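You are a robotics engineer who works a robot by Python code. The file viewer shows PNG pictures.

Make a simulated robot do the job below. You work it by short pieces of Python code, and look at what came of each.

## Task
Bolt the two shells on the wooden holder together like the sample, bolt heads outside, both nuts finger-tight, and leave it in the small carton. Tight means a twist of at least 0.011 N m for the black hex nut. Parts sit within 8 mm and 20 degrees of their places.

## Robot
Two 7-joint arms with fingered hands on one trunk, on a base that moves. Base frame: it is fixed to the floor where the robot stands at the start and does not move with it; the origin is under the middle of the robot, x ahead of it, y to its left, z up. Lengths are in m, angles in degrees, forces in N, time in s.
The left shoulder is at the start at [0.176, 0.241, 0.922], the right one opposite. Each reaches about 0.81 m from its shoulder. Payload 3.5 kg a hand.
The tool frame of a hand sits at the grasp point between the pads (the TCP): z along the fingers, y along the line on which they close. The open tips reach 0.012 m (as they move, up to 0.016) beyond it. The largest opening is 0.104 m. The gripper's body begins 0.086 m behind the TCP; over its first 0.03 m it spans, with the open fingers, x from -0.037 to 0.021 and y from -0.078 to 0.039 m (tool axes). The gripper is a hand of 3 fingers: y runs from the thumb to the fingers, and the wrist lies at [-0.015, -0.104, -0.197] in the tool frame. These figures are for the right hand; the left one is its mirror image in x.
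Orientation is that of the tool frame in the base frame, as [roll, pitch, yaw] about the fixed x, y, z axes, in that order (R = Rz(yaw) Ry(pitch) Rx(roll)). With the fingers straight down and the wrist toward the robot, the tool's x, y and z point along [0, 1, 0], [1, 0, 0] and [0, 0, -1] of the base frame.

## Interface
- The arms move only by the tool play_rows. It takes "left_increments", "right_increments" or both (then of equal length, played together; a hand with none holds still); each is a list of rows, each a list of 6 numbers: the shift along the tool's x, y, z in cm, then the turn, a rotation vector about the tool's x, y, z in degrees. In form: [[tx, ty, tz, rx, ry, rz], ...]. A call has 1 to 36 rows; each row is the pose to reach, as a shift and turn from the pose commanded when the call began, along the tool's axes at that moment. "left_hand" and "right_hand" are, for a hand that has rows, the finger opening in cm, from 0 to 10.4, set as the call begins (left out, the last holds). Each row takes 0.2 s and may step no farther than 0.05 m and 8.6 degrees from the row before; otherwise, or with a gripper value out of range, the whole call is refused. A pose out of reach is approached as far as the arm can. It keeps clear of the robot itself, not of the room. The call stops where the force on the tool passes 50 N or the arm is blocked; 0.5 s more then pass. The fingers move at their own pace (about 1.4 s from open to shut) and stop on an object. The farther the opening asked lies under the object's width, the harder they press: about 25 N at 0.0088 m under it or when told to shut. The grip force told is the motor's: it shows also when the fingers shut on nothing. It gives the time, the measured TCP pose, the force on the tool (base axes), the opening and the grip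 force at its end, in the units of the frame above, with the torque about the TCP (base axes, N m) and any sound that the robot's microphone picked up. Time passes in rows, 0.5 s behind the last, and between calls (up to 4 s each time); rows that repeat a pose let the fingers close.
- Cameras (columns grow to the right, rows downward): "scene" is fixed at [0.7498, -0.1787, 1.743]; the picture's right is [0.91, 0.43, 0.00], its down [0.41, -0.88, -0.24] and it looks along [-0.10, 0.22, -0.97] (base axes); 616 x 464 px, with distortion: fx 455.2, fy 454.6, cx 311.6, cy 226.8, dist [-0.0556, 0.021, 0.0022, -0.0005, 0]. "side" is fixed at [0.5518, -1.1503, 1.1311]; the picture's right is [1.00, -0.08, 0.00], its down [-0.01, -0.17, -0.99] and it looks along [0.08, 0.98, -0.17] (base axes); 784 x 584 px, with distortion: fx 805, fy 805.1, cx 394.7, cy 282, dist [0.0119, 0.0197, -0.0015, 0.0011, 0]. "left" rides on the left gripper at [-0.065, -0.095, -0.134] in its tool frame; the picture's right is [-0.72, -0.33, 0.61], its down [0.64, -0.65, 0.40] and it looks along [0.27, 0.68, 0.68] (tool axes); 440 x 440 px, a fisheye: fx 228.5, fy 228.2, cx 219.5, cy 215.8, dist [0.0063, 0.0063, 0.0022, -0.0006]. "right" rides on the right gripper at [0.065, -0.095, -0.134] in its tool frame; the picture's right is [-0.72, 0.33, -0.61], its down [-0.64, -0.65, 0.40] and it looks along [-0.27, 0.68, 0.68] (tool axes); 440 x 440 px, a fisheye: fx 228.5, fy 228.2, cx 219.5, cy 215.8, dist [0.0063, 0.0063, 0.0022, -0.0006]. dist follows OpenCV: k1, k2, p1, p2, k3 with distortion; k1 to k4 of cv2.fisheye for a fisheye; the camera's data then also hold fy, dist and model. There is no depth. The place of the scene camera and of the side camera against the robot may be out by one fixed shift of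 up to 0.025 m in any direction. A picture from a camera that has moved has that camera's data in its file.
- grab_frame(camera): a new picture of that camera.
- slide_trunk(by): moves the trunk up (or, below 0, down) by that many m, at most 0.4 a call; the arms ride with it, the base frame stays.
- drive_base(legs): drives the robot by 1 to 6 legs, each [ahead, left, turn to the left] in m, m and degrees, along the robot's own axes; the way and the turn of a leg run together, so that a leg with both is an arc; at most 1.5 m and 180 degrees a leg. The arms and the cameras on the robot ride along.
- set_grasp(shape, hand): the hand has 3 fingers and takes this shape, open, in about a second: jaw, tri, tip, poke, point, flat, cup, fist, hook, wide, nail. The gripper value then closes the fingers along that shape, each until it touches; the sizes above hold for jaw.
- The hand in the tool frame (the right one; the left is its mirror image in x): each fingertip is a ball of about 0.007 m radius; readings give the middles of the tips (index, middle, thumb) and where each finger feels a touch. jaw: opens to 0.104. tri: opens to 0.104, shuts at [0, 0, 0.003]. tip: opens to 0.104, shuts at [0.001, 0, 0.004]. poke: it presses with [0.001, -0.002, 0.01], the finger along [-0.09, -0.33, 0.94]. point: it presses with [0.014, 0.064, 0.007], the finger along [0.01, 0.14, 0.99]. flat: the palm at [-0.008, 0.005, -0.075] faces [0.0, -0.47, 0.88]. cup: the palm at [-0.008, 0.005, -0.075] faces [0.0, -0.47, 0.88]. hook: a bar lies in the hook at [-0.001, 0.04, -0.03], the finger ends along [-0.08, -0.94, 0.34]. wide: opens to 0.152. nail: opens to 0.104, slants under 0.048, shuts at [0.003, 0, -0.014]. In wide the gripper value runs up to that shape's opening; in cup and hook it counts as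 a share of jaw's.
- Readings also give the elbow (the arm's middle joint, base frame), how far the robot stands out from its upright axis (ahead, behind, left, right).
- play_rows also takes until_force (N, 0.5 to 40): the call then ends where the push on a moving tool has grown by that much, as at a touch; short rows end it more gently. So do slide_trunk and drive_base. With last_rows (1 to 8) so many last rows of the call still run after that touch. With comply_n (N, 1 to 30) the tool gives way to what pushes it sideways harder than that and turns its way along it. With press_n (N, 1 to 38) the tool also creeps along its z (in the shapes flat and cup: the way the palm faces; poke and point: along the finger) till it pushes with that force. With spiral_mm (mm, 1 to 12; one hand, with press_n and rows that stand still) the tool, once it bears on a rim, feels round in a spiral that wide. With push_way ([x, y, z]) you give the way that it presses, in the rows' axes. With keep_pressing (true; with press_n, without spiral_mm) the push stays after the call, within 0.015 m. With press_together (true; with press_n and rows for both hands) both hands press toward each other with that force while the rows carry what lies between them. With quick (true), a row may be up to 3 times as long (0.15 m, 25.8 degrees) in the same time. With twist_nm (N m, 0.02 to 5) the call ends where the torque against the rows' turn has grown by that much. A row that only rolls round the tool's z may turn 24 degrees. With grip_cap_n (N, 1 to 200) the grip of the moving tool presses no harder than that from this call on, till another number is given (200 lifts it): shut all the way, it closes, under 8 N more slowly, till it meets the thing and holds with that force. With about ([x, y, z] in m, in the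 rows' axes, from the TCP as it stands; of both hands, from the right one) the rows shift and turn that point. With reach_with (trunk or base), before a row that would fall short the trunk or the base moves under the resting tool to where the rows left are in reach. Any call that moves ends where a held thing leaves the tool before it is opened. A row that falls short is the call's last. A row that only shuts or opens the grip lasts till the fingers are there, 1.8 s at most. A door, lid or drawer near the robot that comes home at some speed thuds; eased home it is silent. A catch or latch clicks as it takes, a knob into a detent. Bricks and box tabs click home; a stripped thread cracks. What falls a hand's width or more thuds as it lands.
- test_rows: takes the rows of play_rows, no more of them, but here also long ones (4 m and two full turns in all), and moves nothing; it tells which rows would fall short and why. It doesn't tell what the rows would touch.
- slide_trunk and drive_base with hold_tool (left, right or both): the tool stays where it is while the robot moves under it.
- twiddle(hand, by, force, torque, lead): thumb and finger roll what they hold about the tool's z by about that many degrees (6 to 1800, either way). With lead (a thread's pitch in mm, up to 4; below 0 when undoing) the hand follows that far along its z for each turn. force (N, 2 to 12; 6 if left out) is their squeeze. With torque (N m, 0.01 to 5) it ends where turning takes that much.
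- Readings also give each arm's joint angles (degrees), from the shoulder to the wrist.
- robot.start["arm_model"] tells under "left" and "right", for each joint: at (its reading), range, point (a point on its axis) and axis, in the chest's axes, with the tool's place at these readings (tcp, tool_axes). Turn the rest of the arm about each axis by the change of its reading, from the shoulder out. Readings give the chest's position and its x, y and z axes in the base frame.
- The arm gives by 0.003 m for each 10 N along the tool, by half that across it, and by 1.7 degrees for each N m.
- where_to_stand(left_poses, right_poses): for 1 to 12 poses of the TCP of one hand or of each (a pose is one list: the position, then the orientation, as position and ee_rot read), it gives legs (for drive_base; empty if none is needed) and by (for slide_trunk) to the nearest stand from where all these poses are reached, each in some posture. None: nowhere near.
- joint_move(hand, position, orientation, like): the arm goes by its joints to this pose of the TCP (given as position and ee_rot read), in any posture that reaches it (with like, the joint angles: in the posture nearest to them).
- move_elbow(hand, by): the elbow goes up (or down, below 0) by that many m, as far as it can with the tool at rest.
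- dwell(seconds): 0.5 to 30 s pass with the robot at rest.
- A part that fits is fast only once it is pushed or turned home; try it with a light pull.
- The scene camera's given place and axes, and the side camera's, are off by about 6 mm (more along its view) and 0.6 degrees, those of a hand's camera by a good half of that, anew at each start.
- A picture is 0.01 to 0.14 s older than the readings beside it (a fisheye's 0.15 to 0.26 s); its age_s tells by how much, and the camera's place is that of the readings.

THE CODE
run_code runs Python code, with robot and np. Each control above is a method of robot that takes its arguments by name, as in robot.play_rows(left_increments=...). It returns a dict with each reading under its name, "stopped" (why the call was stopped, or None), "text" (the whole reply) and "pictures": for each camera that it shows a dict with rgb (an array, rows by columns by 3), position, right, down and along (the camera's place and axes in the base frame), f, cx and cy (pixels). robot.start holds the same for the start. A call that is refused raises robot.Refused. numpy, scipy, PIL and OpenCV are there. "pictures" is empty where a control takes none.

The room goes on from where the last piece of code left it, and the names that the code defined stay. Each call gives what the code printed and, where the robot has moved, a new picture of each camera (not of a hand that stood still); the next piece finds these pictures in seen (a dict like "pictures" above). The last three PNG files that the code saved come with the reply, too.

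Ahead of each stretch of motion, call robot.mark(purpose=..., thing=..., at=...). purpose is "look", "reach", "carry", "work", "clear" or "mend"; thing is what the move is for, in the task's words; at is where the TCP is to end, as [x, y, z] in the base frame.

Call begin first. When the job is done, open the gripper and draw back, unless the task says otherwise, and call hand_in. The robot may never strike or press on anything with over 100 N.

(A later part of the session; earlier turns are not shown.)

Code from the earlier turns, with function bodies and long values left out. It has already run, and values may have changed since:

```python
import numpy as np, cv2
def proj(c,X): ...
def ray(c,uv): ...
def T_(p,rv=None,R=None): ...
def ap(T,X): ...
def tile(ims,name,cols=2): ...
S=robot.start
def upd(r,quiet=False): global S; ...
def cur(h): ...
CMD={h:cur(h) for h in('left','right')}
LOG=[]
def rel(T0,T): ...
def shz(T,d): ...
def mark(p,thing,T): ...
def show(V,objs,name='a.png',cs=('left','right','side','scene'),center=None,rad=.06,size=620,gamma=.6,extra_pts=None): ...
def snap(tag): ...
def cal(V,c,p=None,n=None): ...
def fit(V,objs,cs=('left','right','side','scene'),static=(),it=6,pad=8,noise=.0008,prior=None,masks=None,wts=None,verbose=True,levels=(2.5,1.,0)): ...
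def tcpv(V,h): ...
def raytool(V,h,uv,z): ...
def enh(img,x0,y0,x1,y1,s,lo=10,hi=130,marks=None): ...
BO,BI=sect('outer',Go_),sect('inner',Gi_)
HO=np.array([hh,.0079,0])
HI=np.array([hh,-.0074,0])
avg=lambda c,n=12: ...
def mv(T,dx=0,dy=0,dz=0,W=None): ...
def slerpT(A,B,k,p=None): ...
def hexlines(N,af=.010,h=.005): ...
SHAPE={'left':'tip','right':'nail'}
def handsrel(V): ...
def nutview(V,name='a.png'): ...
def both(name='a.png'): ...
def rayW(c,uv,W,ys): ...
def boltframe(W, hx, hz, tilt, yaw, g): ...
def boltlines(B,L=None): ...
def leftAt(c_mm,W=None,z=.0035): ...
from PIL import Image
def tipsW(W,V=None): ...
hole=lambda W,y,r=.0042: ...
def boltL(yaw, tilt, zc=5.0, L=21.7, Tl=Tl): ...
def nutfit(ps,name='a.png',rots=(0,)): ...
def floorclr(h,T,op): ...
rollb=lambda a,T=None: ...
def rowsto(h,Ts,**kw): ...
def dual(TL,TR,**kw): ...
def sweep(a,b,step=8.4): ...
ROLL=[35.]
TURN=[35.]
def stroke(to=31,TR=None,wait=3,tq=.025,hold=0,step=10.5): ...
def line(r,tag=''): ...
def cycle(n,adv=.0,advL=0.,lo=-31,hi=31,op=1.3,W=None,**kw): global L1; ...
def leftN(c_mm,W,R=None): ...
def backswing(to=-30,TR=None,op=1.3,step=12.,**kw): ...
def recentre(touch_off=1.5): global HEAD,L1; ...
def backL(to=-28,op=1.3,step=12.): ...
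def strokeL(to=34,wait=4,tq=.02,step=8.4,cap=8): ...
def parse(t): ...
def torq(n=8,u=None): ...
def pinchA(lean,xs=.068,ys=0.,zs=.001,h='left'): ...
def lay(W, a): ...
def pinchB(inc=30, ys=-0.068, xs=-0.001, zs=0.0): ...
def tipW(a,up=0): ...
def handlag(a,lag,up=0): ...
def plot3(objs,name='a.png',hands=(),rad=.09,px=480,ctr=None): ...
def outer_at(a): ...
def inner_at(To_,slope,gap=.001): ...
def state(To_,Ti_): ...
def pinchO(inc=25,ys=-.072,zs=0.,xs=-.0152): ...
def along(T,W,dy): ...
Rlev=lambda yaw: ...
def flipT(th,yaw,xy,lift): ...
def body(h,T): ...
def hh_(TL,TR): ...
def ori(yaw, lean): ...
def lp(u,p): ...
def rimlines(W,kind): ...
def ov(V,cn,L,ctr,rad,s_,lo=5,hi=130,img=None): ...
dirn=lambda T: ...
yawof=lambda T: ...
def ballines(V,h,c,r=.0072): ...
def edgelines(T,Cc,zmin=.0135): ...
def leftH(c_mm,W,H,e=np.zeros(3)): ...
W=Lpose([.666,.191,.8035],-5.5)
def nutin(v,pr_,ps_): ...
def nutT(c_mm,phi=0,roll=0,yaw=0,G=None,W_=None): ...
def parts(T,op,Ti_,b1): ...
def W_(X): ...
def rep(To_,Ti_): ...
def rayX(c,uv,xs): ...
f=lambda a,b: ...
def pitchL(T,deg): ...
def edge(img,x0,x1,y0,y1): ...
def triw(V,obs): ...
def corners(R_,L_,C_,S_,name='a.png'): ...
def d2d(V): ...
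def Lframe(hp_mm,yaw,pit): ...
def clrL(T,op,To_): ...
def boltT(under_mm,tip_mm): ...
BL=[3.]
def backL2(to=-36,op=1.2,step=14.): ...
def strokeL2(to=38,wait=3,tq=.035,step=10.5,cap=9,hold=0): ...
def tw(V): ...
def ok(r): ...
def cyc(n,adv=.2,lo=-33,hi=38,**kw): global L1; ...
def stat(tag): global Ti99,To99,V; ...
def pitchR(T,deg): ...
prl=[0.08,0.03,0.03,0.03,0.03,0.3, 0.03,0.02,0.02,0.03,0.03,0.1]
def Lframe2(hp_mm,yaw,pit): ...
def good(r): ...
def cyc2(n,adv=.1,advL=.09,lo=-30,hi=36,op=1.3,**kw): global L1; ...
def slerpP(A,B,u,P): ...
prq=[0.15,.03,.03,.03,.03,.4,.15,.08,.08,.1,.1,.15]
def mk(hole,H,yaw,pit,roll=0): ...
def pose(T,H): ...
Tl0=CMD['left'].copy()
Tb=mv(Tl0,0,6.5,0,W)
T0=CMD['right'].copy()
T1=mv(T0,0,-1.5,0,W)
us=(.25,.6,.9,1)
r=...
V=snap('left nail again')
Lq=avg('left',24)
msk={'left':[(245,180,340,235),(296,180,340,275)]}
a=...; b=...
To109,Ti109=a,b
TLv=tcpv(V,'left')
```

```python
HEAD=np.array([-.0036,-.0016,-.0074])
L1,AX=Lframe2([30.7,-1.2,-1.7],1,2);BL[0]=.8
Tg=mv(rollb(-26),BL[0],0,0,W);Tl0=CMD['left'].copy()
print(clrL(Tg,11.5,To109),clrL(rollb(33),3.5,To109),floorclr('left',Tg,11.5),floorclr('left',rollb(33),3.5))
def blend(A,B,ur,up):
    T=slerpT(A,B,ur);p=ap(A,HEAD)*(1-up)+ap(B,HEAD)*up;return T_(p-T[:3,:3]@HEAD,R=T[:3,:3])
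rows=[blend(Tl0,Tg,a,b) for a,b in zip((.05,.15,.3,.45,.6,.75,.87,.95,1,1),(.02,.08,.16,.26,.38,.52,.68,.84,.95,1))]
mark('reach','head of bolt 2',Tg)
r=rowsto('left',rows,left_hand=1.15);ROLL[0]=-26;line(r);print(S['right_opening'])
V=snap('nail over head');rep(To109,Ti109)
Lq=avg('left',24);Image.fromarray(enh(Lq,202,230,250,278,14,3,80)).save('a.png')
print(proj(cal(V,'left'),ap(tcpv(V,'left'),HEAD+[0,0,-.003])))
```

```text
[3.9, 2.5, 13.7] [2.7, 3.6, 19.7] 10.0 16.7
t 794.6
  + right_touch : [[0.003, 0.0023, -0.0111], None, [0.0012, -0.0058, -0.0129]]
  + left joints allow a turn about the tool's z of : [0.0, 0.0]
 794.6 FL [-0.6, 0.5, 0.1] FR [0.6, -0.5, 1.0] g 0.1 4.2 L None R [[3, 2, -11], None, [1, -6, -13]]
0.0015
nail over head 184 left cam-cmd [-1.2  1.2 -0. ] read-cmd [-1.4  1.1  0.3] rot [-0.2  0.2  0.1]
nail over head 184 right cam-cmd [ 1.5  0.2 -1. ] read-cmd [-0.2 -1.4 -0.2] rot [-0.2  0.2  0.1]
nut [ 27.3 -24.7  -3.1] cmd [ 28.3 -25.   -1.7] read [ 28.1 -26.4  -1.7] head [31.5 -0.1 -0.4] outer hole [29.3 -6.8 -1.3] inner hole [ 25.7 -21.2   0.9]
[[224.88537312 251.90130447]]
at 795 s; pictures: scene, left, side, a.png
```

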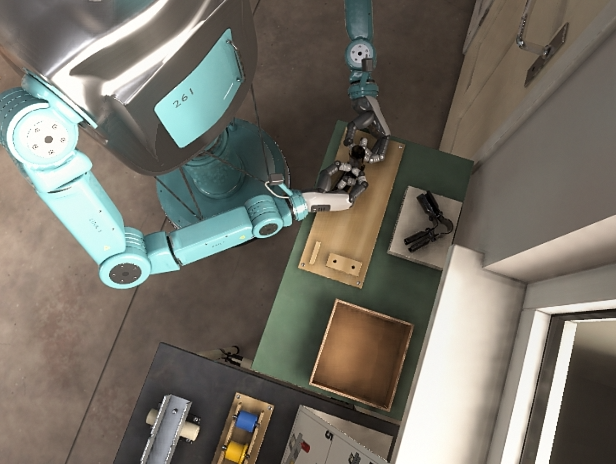

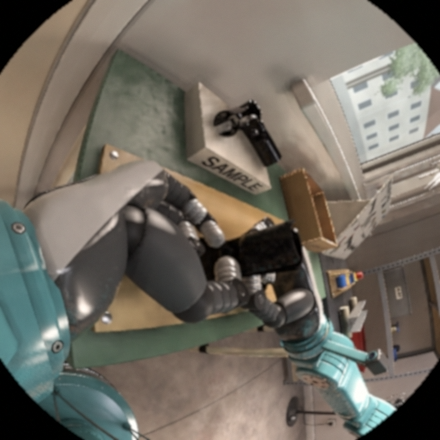

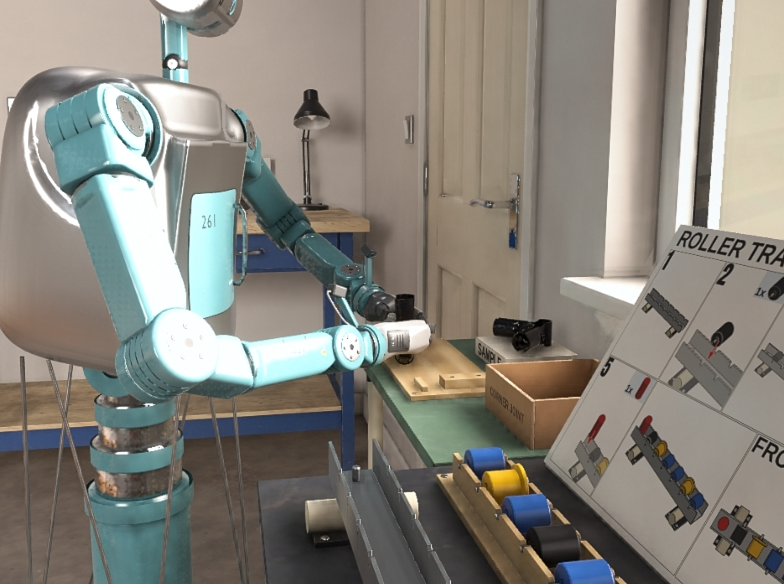

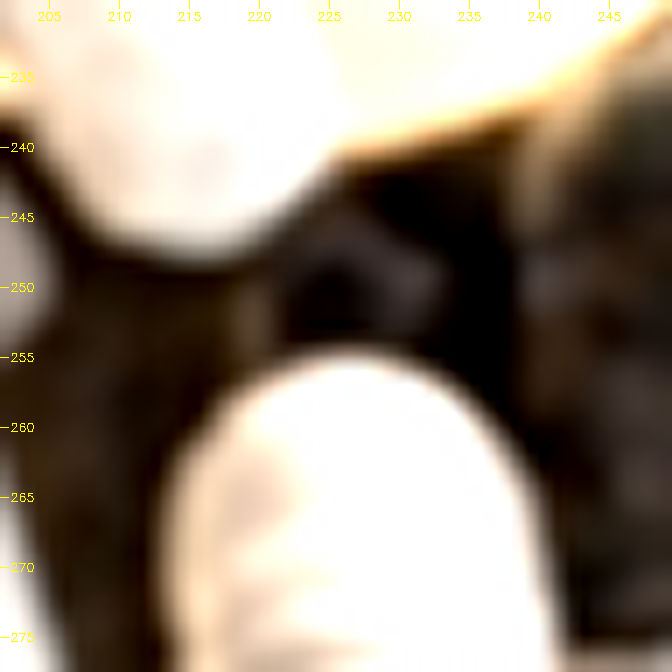

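```python
Tl0=CMD['left'].copy();Tl1=shz(Tl0,[0,0,.0005])
mark('reach','head of bolt 2 and nut 2',Tl1)
r=rowsto('left',[Tl0,Tl0,Tl1,Tl1],left_hand=0,grip_cap_n=9);line(r);print(S['left_opening'],S['right_opening'])
tl=r.get('left_touch')
if tl and tl[0] is not None and tl[2] is not None:
    T0=CMD['right'].copy();T1=pitchR(mv(T0,-4,-1.2,0,W),1.5)
    r=rowsto('right',[slerpT(T0,T1,u) for u in(.1,.6,1)],right_hand=1.25);line(r);print(S['left_opening'],S['right_opening'])
    V=snap('right open low');tw(V);rep(To109,Ti109)
    Rq=avg('right',24);Image.fromarray(enh(Rq,196,232,244,280,14,3,130)).save('a.png')
    for p in([.0035,-.0014,-.0095],):
        N=tcpv(V,'right')@T_(p,[0,0,0]);ims=ov(V,'right',hexlines(N),N[:3,3],22,14,3,130,img=Rq);tile(ims,'a.png',2)
```

```text
t 796.4
  + left_touch : [[-0.0032, 0.0039, -0.0086], None, [-0.0042, -0.0063, -0.0081]]
  + right_touch : [[0.0033, 0.0026, -0.0101], None, [0.0017, -0.0056, -0.0119]]
  + left joints allow a turn about the tool's z of : [0.0, 0.0]
 796.4 FL [-0.7, 3.1, -0.7] FR [0.9, -1.9, 0.3] g 9.0 4.0 L [[-3, 4, -9], None, [-4, -6, -8]] R [[3, 3, -10], None, [2, -6, -12]]
0.0047 0.0016
t 797.5
  + left_touch : [[-0.0044, 0.0036, -0.0078], None, [-0.0033, -0.006, -0.0075]]
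  + right joints allow a turn about the tool's z of : [180.0, -100.0]
 797.5 FL [-0.3, 1.3, 0.3] FR [0.0, -0.5, 0.3] g 9.0 0.0 L [[-4, 4, -8], None, [-3, -6, -8]] R None
0.0047 0.014
right open low 185 left cam-cmd [-1.1  0.4 -1.2] read-cmd [-1.2  0.7 -0.3] rot [-0.1  0.1  0. ]
right open low 185 right cam-cmd [ 1.8 -0.3 -1. ] read-cmd [ 0.4 -0.6 -1. ] rot [0.  0.2 0.1]
left touch mid in W [30.3 -1.1 -1.1]
right touch mid in W [ 25.2 -29.7  -3.4]
nut [ 23.3 -26.3  -3.5] cmd [ 24.3 -26.2  -1.7] read [ 23.3 -26.8  -2.2] head [30.3 -1.4 -0.6] outer hole [29.3 -6.8 -1.3] inner hole [ 25.7 -21.2   0.9]
at 798 s; pictures: scene, right, left, side, a.png
```

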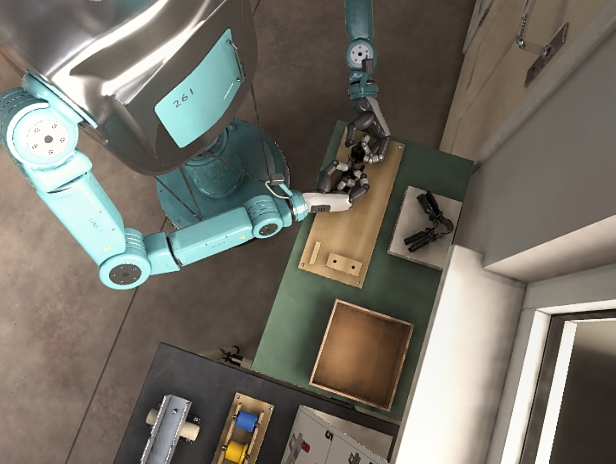

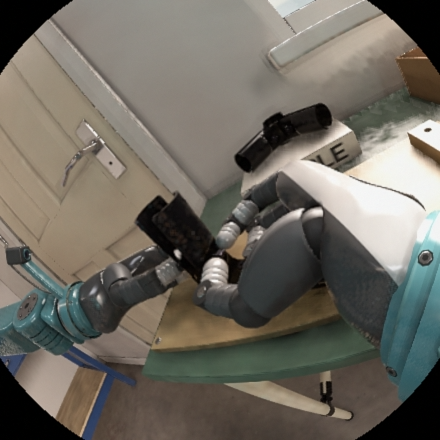

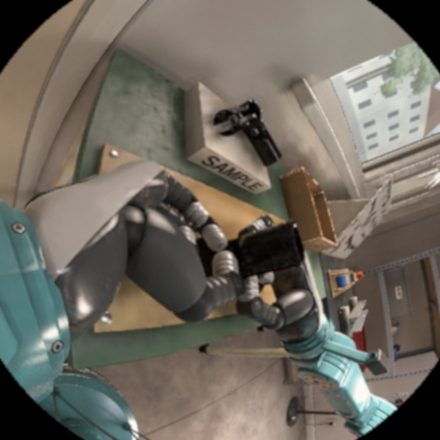

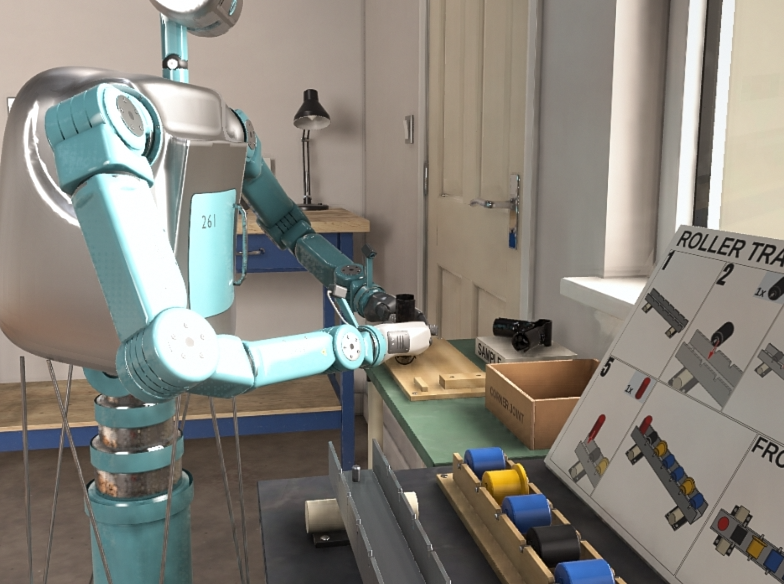

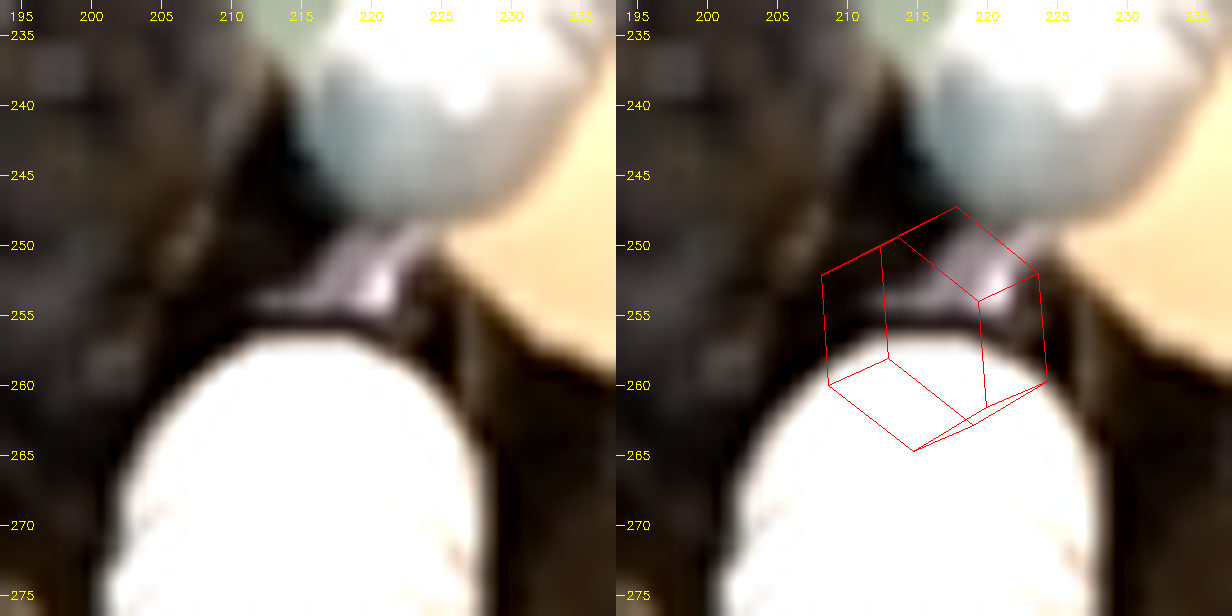

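```python
T0=CMD['right'].copy();T1=mv(T0,-.8,-2.3,.8,W)
r=rowsto('right',[slerpT(T0,T1,u) for u in(.6,1)])
r=rowsto('right',[T1]*4,right_hand=0,grip_cap_n=9);line(r);print(S['left_opening'],S['right_opening'])
def strokeL3(to=33,wait=3,tq=.022,step=8.4,cap=9,hold=0,push=.8):
    a0=ROLL[0];A=sweep(a0,to,step)
    TL=[mv(rollb(a0),BL[0],0,0,W)]*wait+[mv(rollb(a),BL[0]*max(0,1-(k+1)/3),-push,0,W) for k,a in enumerate(A+[to]*hold)]
    r=upd(robot.play_rows(left_increments=[rel(CMD['left'],T) for T in TL],left_hand=0,grip_cap_n=cap,twist_nm=tq,quick=step>8.5),True);LOG.append(r['text'])
    CMD['left']=TL[-1] if not r['stopped'] else cur('left');ROLL[0]=to if not r['stopped'] else rel(L1,CMD['left'])[5];TURN[0]+=ROLL[0]-a0;line(r,'fwd %.0f'%ROLL[0])
    print('    openings',S['left_opening'],S['right_opening'],'turn',round(TURN[0]))
    if r['stopped']:print(r['stopped'])
    return r
TURN[0]=0
if good(r):
    mark('work','screw bolt 2 into its nut',rollb(33))
    r=strokeL3(wait=0)
V=snap('t1');tw(V);d2d(V)
```

```text
t 798.4
  + left_touch : [[-0.0041, 0.0042, -0.0078], None, [-0.0043, -0.0061, -0.0079]]
  + right joints allow a turn about the tool's z of : [180.0, -100.0]
t 800.0
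  + left_mean force : [0.14, 0.59, -0.08]
  + left_touch : [[-0.0046, 0.0037, -0.0077], None, [-0.0033, -0.0056, -0.008]]
  + right_mean force : [0.03, -0.69, 0.41]
  + right_touch : [[0.0004, 0.0047, -0.0084], None, [0.0011, -0.0072, -0.0105]]
  + right joints allow a turn about the tool's z of : [180.0, -100.0]
 800.0 FL [0.14, 0.59, -0.08] FR [0.03, -0.69, 0.41] g 8.7 4.4 L [[-5, 4, -8], None, [-3, -6, -8]] R [[0, 5, -8], None, [1, -7, -10]]
0.0044 0.0066
fwd 33 802.7 FL [-0.1, -0.5, -1.0] FR [0.0, -1.4, 3.4] g 9.4 9.2 L [[-5, 4, -6], None, [-5, -5, -8]] R [[1, 4, -10], None, [2, -7, -9]]
    openings 0.0041 0.0063 turn 59
t1 186 left cam-cmd [0.3 1.1 0.8] read-cmd [-1.   1.1  1. ] rot [-0.2  0.1 -0.1]
t1 186 right cam-cmd [ 1.7 -0.8  0.9] read-cmd [ 1.1 -1.9  0.5] rot [ 0.1  0.2 -0.1]
left touch mid in W [33.3 -1.4 -2.1]
right touch mid in W [ 24.9 -31.1  -2.2]
touch distance [ 5.8 -4.8 30. ]
at 803 s; pictures: scene, right, left, side
```

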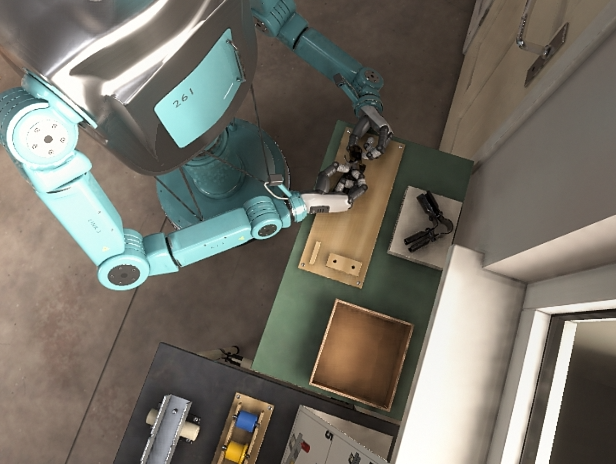

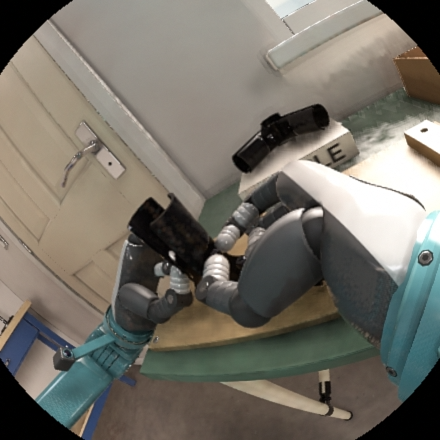

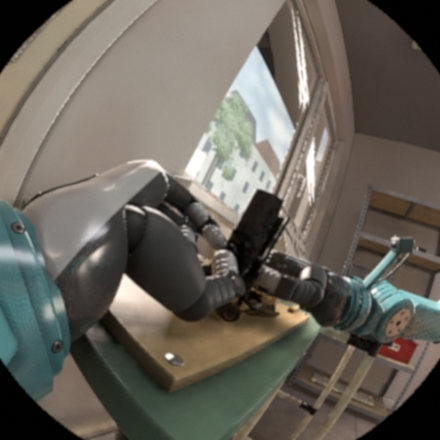

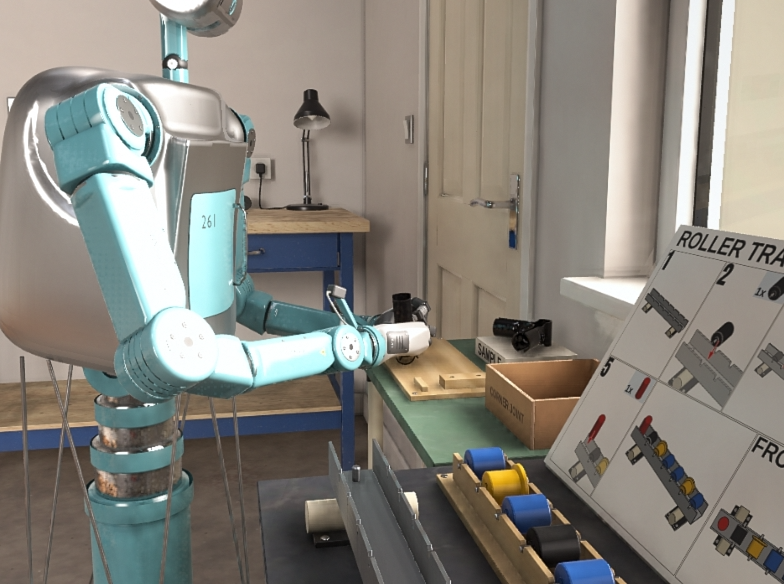

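```python
r=upd(robot.dwell(seconds=1.),True);line(r)
To110,Ti110=fit(V,[(BO,To109),(BI,mk([26,-23,-1.5],HI,0,5))],prior=prl,levels=(2.5,1.5,.7,0));print(pose(To110,HO),pose(Ti110,HI));rep(To110,Ti110)
show(V,[ap(To110,BO),ap(Ti110,BI)],'b.png',center=ap(W,np.array([.04,-.015,0])),rad=.06)
print(parts(tcpv(V,'right'),6.3,Ti110,ap(Ti110,[.016,-.0287,0])),clrL(tcpv(V,'left'),4,To110))
```

```text
803.7 FL [0.62, 0.44, -0.17] FR [-0.41, -0.67, 2.05] g 9.3 9.0 L [[-6, 4, -9], None, [-4, -6, -8]] R [[2, 4, -9], None, [2, -6, -9]]
fit 190.3 moved [ 1.9 -2.  -0.7 -2.  -5.2 -1.  -1.4  0.2  1.3  0.9 -2.5 -3.9] cam offs [-0.1 -0.1  0.  -0.4  0.1 -1.2]
([31.5, -9.1, -1.0], 'yaw -1.1 pitch 1.4 lean 6.1') ([25.8, -23.2, 0.4], 'yaw 1.1 pitch 9.4 lean 2.9')
nut [ 23.1 -29.1  -2.3] cmd [ 23.5 -28.5  -0.9] read [ 23.9 -30.3  -2.3] head [31.6 -0.9 -1.8] outer hole [31.5 -9.1 -1. ] inner hole [ 25.8 -23.2   0.4]
[3.7, 3.2, 2.8, 4.9] [6.7, 5.7, 20.9]
at 804 s; pictures: scene, side, b.png
```

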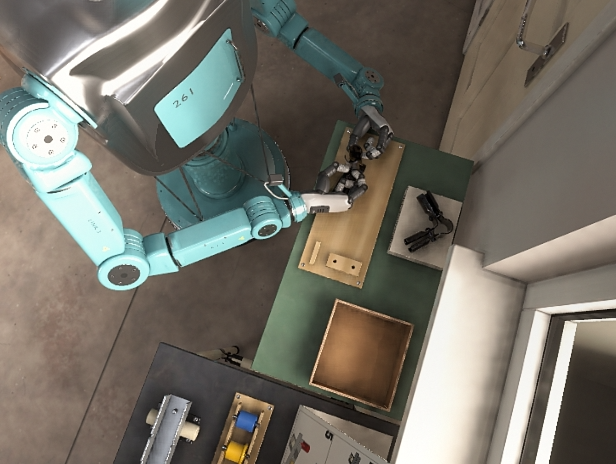

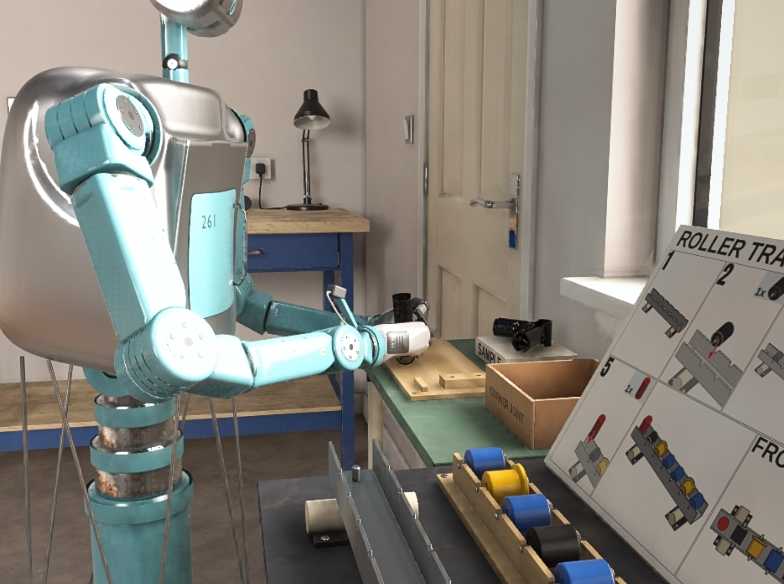

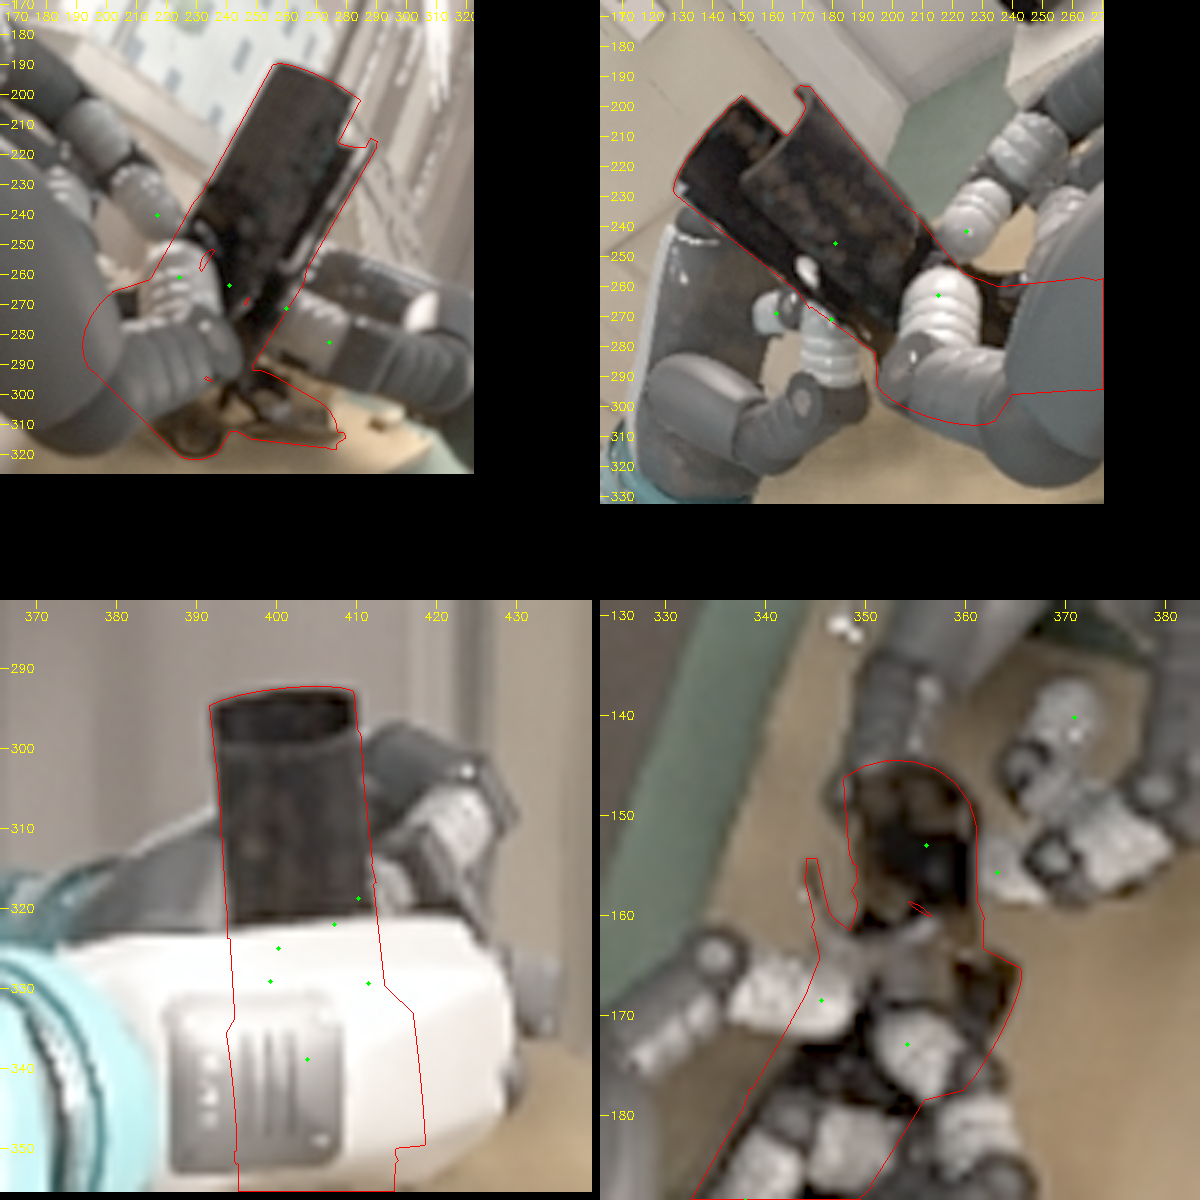

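```python
def backL3(to=-27,op=1.15,step=13.,TR=None):
    A=sweep(ROLL[0],to,step);n=len(A)
    TL=[CMD['left'].copy()]+[mv(rollb(a),BL[0]*(k+1)/n,0,0,W) for k,a in enumerate(A)]
    if TR is None:
        r=upd(robot.play_rows(left_increments=[rel(CMD['left'],T) for T in TL],left_hand=op,quick=True),True);LOG.append(r['text'])
        CMD['left']=TL[-1] if not r['stopped'] else cur('left')
    else:
        T0=CMD['right'].copy();r=dual(TL,[slerpT(T0,TR,min(1,(k+1)/4)) for k in range(n+1)],left_hand=op,quick=True)
        if r['stopped']:CMD['right']=cur('right')
    ROLL[0]=to;line(r,'back')
    if r['stopped']:print(r['stopped'])
    return r
L1=mv(L1,-.8,-.6,0,W);BL[0]=1.2
r=backL3(TR=mv(CMD['right'],4,0,0,W));print(S['right_opening'])
Lq=avg('left',12);Image.fromarray(enh(Lq,202,230,250,278,14,3,80)).save('a.png')
if S['right_opening']>.003 and not r['stopped']:r=strokeL3(push=1.2)
V=snap('t2');tw(V);d2d(V)
To110,Ti110=fit(V,[(BO,To110),(BI,Ti110)],prior=prl,levels=(1.5,.7,0));print(pose(To110,HO),pose(Ti110,HI));rep(To110,Ti110)
```

```text
back 805.6 FL [0.3, 0.2, -0.7] FR [0.0, -1.1, -1.0] g 0.2 4.1 L [None, None, [-8, -13, -9]] R [[2, 4, -8], None, [1, -7, -8]]
0.0063
fwd 33 809.3 FL [-0.2, 1.6, -0.3] FR [-0.8, -1.3, -0.8] g 8.7 6.7 L [[-4, 4, -8], None, [-3, -6, -8]] R [[2, 5, -9], None, [0, -8, -7]]
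    openings 0.004 0.0066 turn 119
t2 187 left cam-cmd [-1.2  1.1 -1. ] read-cmd [-0.8  1.3 -0.1] rot [-0.5  0.  -0. ]
t2 187 right cam-cmd [-0.9 -1.6 -1. ] read-cmd [ 0.5 -1.2 -0.8] rot [0.  0.3 0.1]
left touch mid in W [29.  -1.6 -1.2]
right touch mid in W [ 26.2 -30.8  -0.3]
touch distance [ 0.6 -2.7 29.2]
fit 192.8 moved [-2.   0.5  2.2  0.4  4.9  0.7  0.3 -0.2  0.8 -1.6  4.9  0. ] cam offs [ 0.1  0.2  0.8 -0.   0.1 -0.3]
([29.2, -8.3, -0.6], 'yaw -0.7 pitch 0.7 lean 0.5') ([26.0, -23.5, 0.2], 'yaw -0.8 pitch 9.4 lean -2.7')
nut [ 26.2 -30.1  -0.2] cmd [ 27.5 -28.5  -0.9] read [ 26.7 -29.6  -1.6] head [29.7 -1.9 -0.4] outer hole [29.2 -8.3 -0.6] inner hole [ 26.  -23.5   0.2]
at 809 s; pictures: scene, right, side, a.png
```

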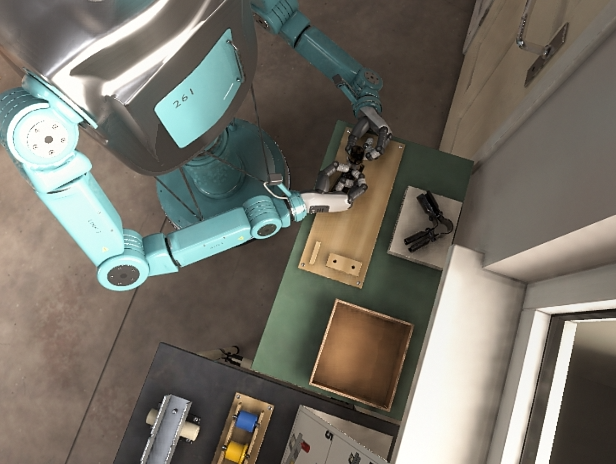

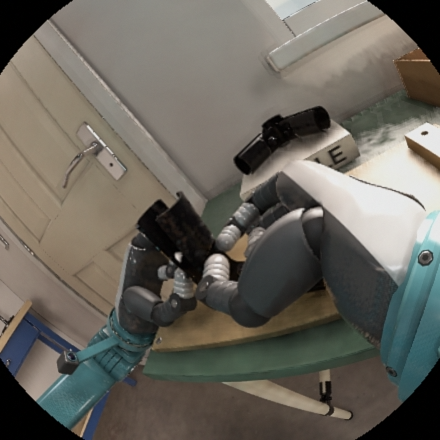

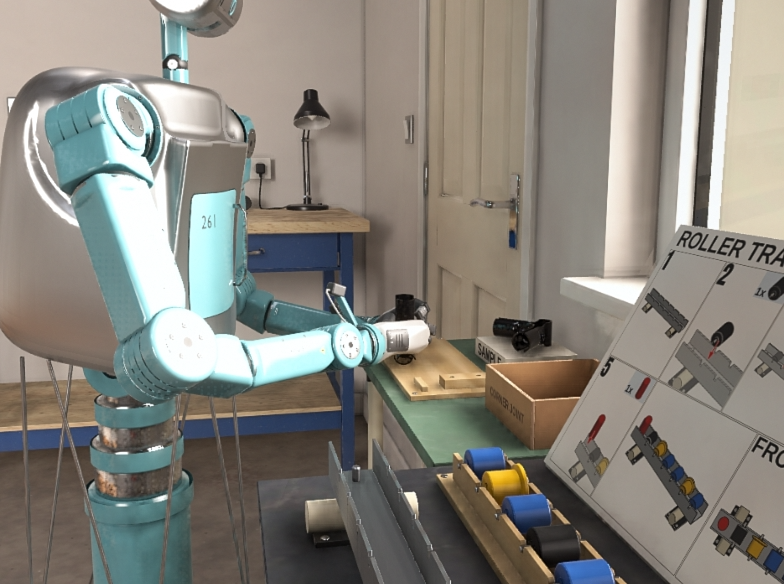

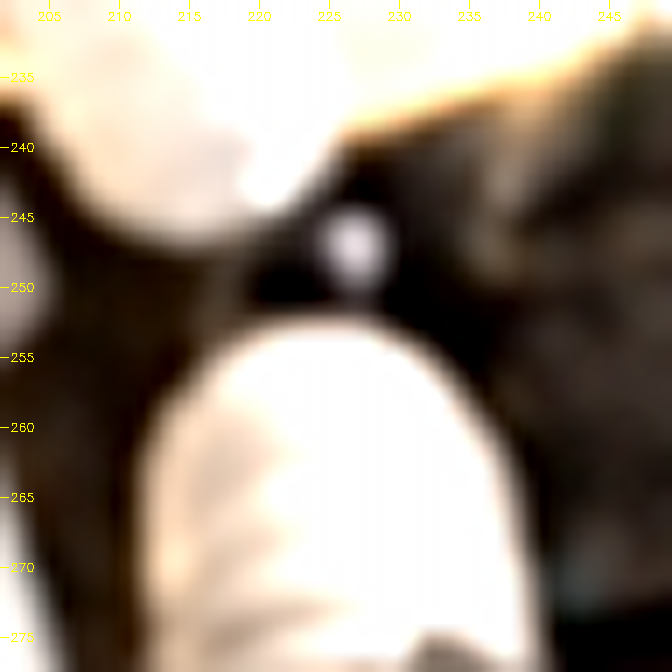

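```python
def cyc3(n,adv=.167,lo=-27,hi=33,**kw):
    global L1
    for k in range(n):
        L1=mv(L1,0,-adv,0,W)
        r=backL3(lo)
        tr=r.get('right_touch')
        if r['stopped'] or not tr or tr[0] is None or tr[2] is None or S['right_opening']<.003:print('right weak',S['right_opening']);return r
        r=strokeL3(hi,**kw)
        if not good(r):break
    return r
def stat2(tag):
    global V,To110,Ti110
    V=snap(tag);tw(V);d2d(V)
    To110,Ti110=fit(V,[(BO,To110),(BI,Ti110)],prior=prl,levels=(1.5,.7,0));print(pose(To110,HO),pose(Ti110,HI));rep(To110,Ti110)
r=cyc3(4,push=1.2);stat2('t6')
```

```text
back 811.9 FL [-1.0, 1.1, -0.8] FR [-0.9, -0.8, -0.8] g 0.0 4.0 L None R [[2, 4, -9], None, [0, -7, -9]]
fwd 33 815.3 FL [0.4, -0.4, 0.0] FR [-0.8, 0.3, 0.1] g 4.1 5.4 L [[-6, 3, -6], None, [-5, -6, -8]] R [[2, 4, -11], None, [2, -4, -14]]
    openings 0.0041 0.0034 turn 179
back 817.9 FL [0.3, 0.0, -0.4] FR [0.1, -0.5, 0.4] g 0.1 8.8 L None R [[0, 3, -9], None, [1, -5, -11]]
right weak 0.0017
t6 188 left cam-cmd [-2.   2.1 -0.2] read-cmd [-1.5  0.9  1.5] rot [-0.2 -0.4 -0.1]
t6 188 right cam-cmd [-0.8 -1.2 -1. ] read-cmd [-0.6 -1.   0.3] rot [0.  0.3 0.1]
left touch mid in W [32.6 -0.6 -0.5]
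right touch mid in W [ 26.  -32.5  -0.5]
touch distance [ 5.3  2.1 32.1]
fit 208.5 moved [-0.1 -1.3 -0.2  0.8  0.7  0.2  1.5 -0.5  1.3 -2.8 -1.3  5.6] cam offs [ 0.2  0.1  0.2 -0.1 -0.1 -0.2]
([28.9, -9.5, -0.8], 'yaw 0.1 pitch 0.4 lean -0.4') ([25.7, -23.5, 0.7], 'yaw -3.7 pitch 3.0 lean -1.4')
nut [ 26.3 -29.8  -0.1] cmd [ 27.5 -28.5  -0.9] read [ 27.8 -29.5  -0.5] head [31.  -0.1  0.3] outer hole [28.9 -9.5 -0.8] inner hole [ 25.7 -23.5   0.7]
at 818 s; pictures: scene, right, left, side
```

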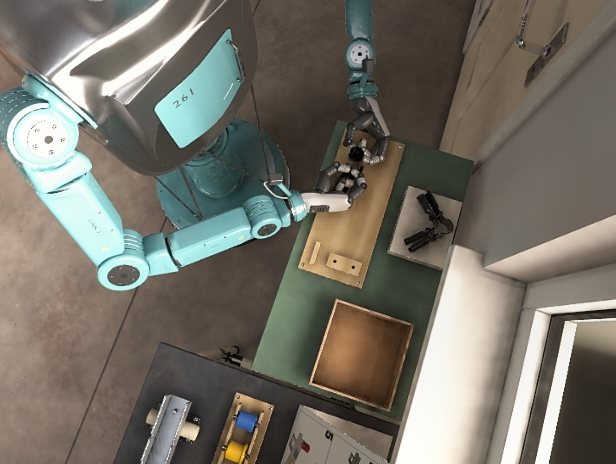

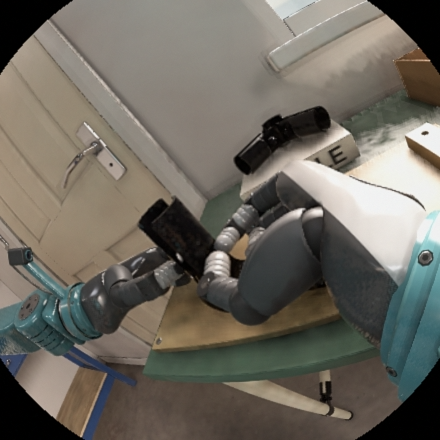

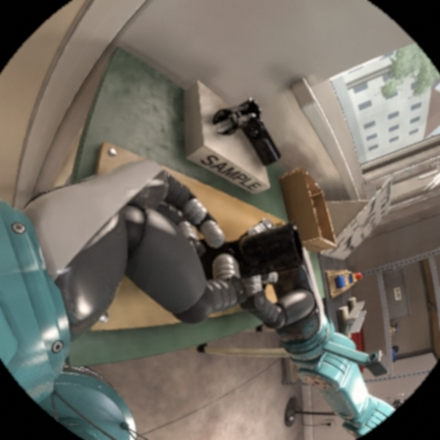

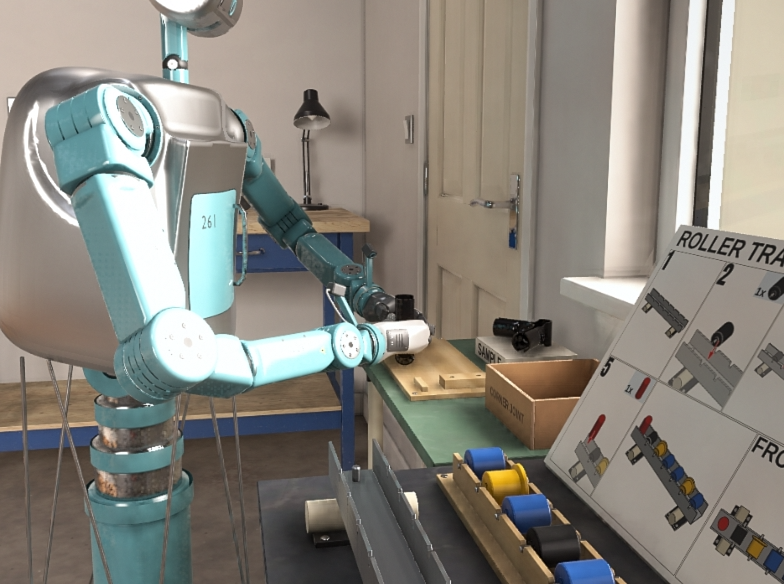

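```python
T0=CMD['right'].copy();T1=pitchR(mv(T0,-4.5,-.5,0,W),1.5)
mark('reach','nut 2',T1)
r=rowsto('right',[slerpT(T0,T1,u) for u in(.1,.6,1)],right_hand=1.25);line(r)
V=snap('both open 2');rep(To110,Ti110)
def peek(name='a.png'):
    Rq=avg('right',16);Lq=avg('left',16)
    N=tcpv(V,'right')@T_([.003,-.0014,-.0095],[0,0,0]);Bq=tcpv(V,'left')@T_(HEAD+[0,0,.0033],[0,0,0])
    tile(ov(V,'right',hexlines(N),N[:3,3],20,14,3,130,img=Rq)+ov(V,'left',boltlines(Bq)[:2],Bq[:3,3],20,14,3,80,img=Lq),name,2)
peek()
```

```text
t 818.9
  + right_touch : [None, [-0.0174, 0.0015, -0.0373], None]
  + right joints allow a turn about the tool's z of : [190.0, -100.0]
 818.9 FL [-0.7, 1.2, 0.5] FR [0.5, 0.0, 1.1] g 0.2 0.0 L None R [None, [-17, 2, -37], None]
both open 2 189 left cam-cmd [-1.9  1.8 -0.3] read-cmd [-1.4  0.7  1.5] rot [-0.1 -0.3 -0. ]
both open 2 189 right cam-cmd [ 0.5 -1.8 -0. ] read-cmd [-1.2 -0.9 -1. ] rot [0.  0.3 0.2]
nut [ 23.  -30.7  -1.7] cmd [ 23.  -29.   -0.9] read [ 22.  -30.    0.2] head [30.8 -0.5  0.4] outer hole [28.9 -9.5 -0.8] inner hole [ 25.7 -23.5   0.7]
at 819 s; pictures: scene, right, side, a.png
```

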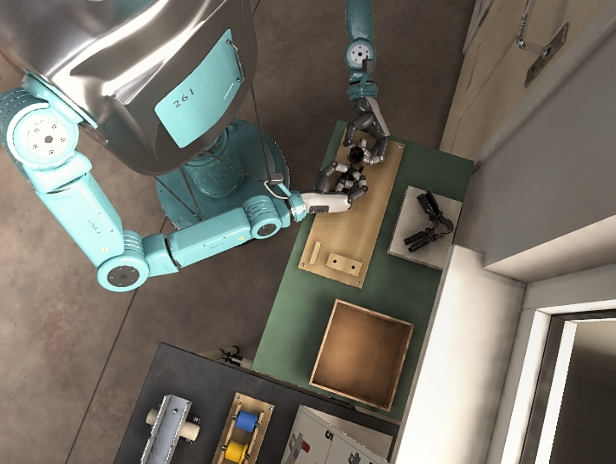

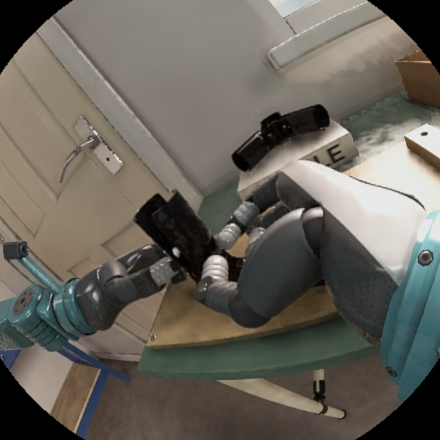

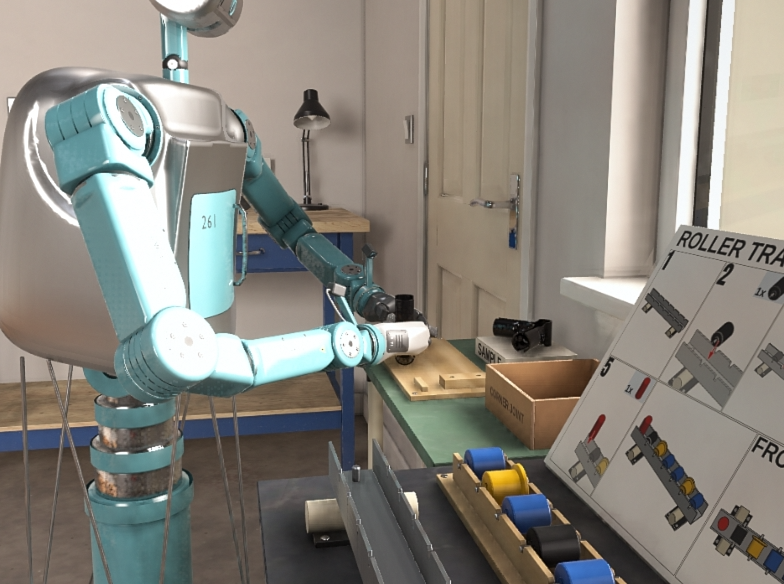

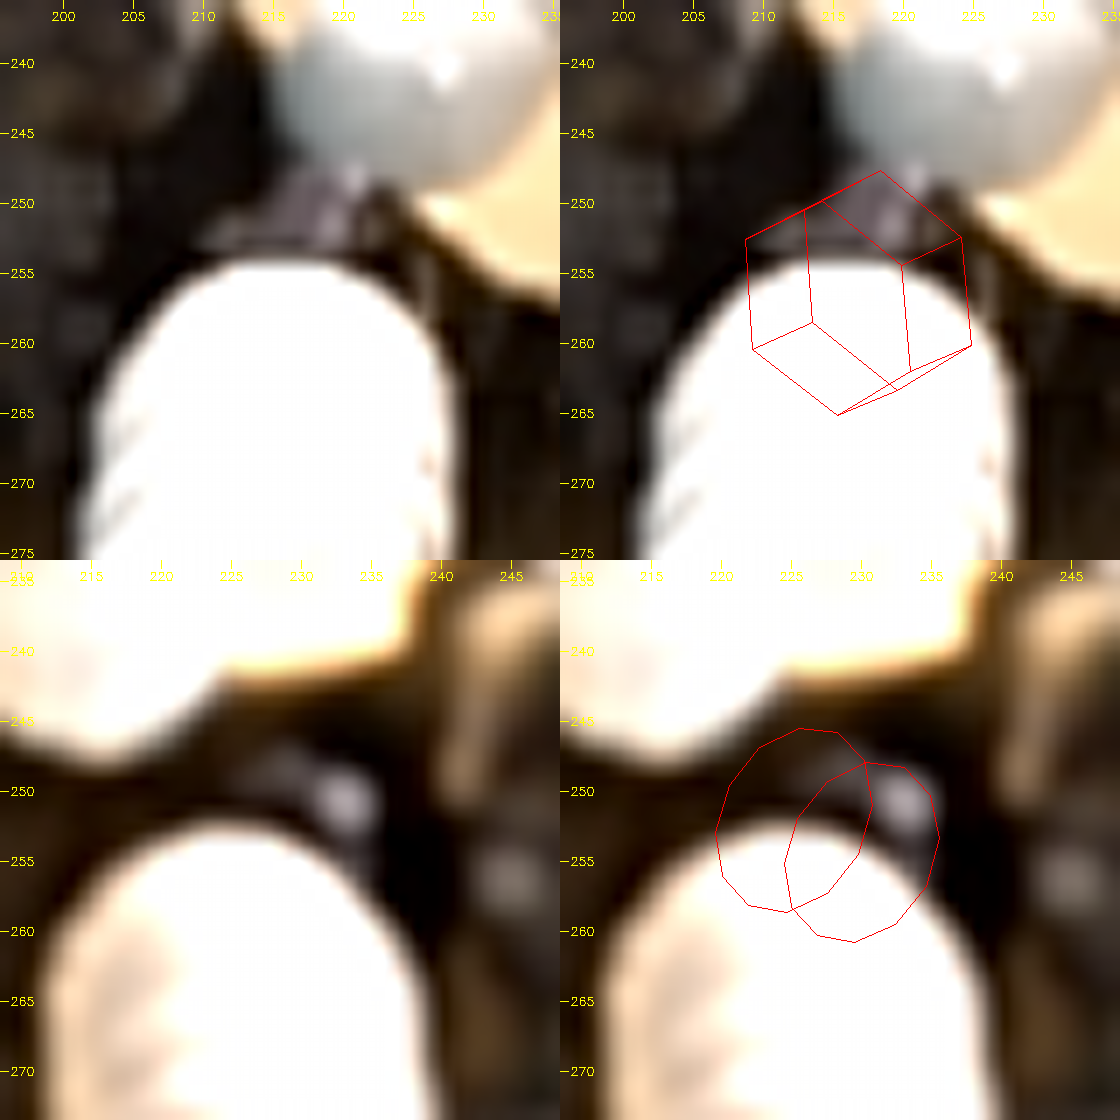

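```python
T0=CMD['right'].copy();T1=mv(T0,0,-5,.7,W);T2=mv(T1,.3,4.7,0,W)
r=rowsto('right',[slerpT(T0,T1,u) for u in(.4,.85,1)])
r=rowsto('right',[T1]*3+[slerpT(T1,T2,u) for u in(.25,.6,.9,1)],right_hand=0,grip_cap_n=9);line(r);print(S['right_opening'])
V=snap('fed 2');tw(V);rep(To110,Ti110);peek()
```

```text
t 819.7
  + right_touch : [None, [-0.0174, 0.0018, -0.0371], None]
  + right joints allow a turn about the tool's z of : [190.0, -110.0]
t 821.9
  + left_touch : [None, None, [-0.0062, -0.0137, -0.0074]]
  + right_touch : [[0.0019, 0.0036, -0.0071], None, [0.0024, -0.0072, -0.0081]]
  + right joints allow a turn about the tool's z of : [190.0, -100.0]
 821.9 FL [-0.3, 0.7, -1.2] FR [0.4, -2.4, -0.4] g 0.1 9.5 L [None, None, [-6, -14, -7]] R [[2, 4, -7], None, [2, -7, -8]]
0.0051
fed 2 190 left cam-cmd [-1.8  2.  -0.4] read-cmd [-1.3  0.8  1.5] rot [-0.1 -0.3 -0. ]
fed 2 190 right cam-cmd [ 1.6 -0.9  0.1] read-cmd [ 0.  -0.6 -0. ] rot [0.  0.2 0.1]
right touch mid in W [ 24.4 -30.1  -1.5]
nut [ 23.4 -30.   -1.9] cmd [ 23.3 -29.3  -0.2] read [ 23.3 -29.9  -0.3] head [30.7 -0.3  0.3] outer hole [28.9 -9.5 -0.8] inner hole [ 25.7 -23.5   0.7]
at 822 s; pictures: scene, right, side, a.png
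```

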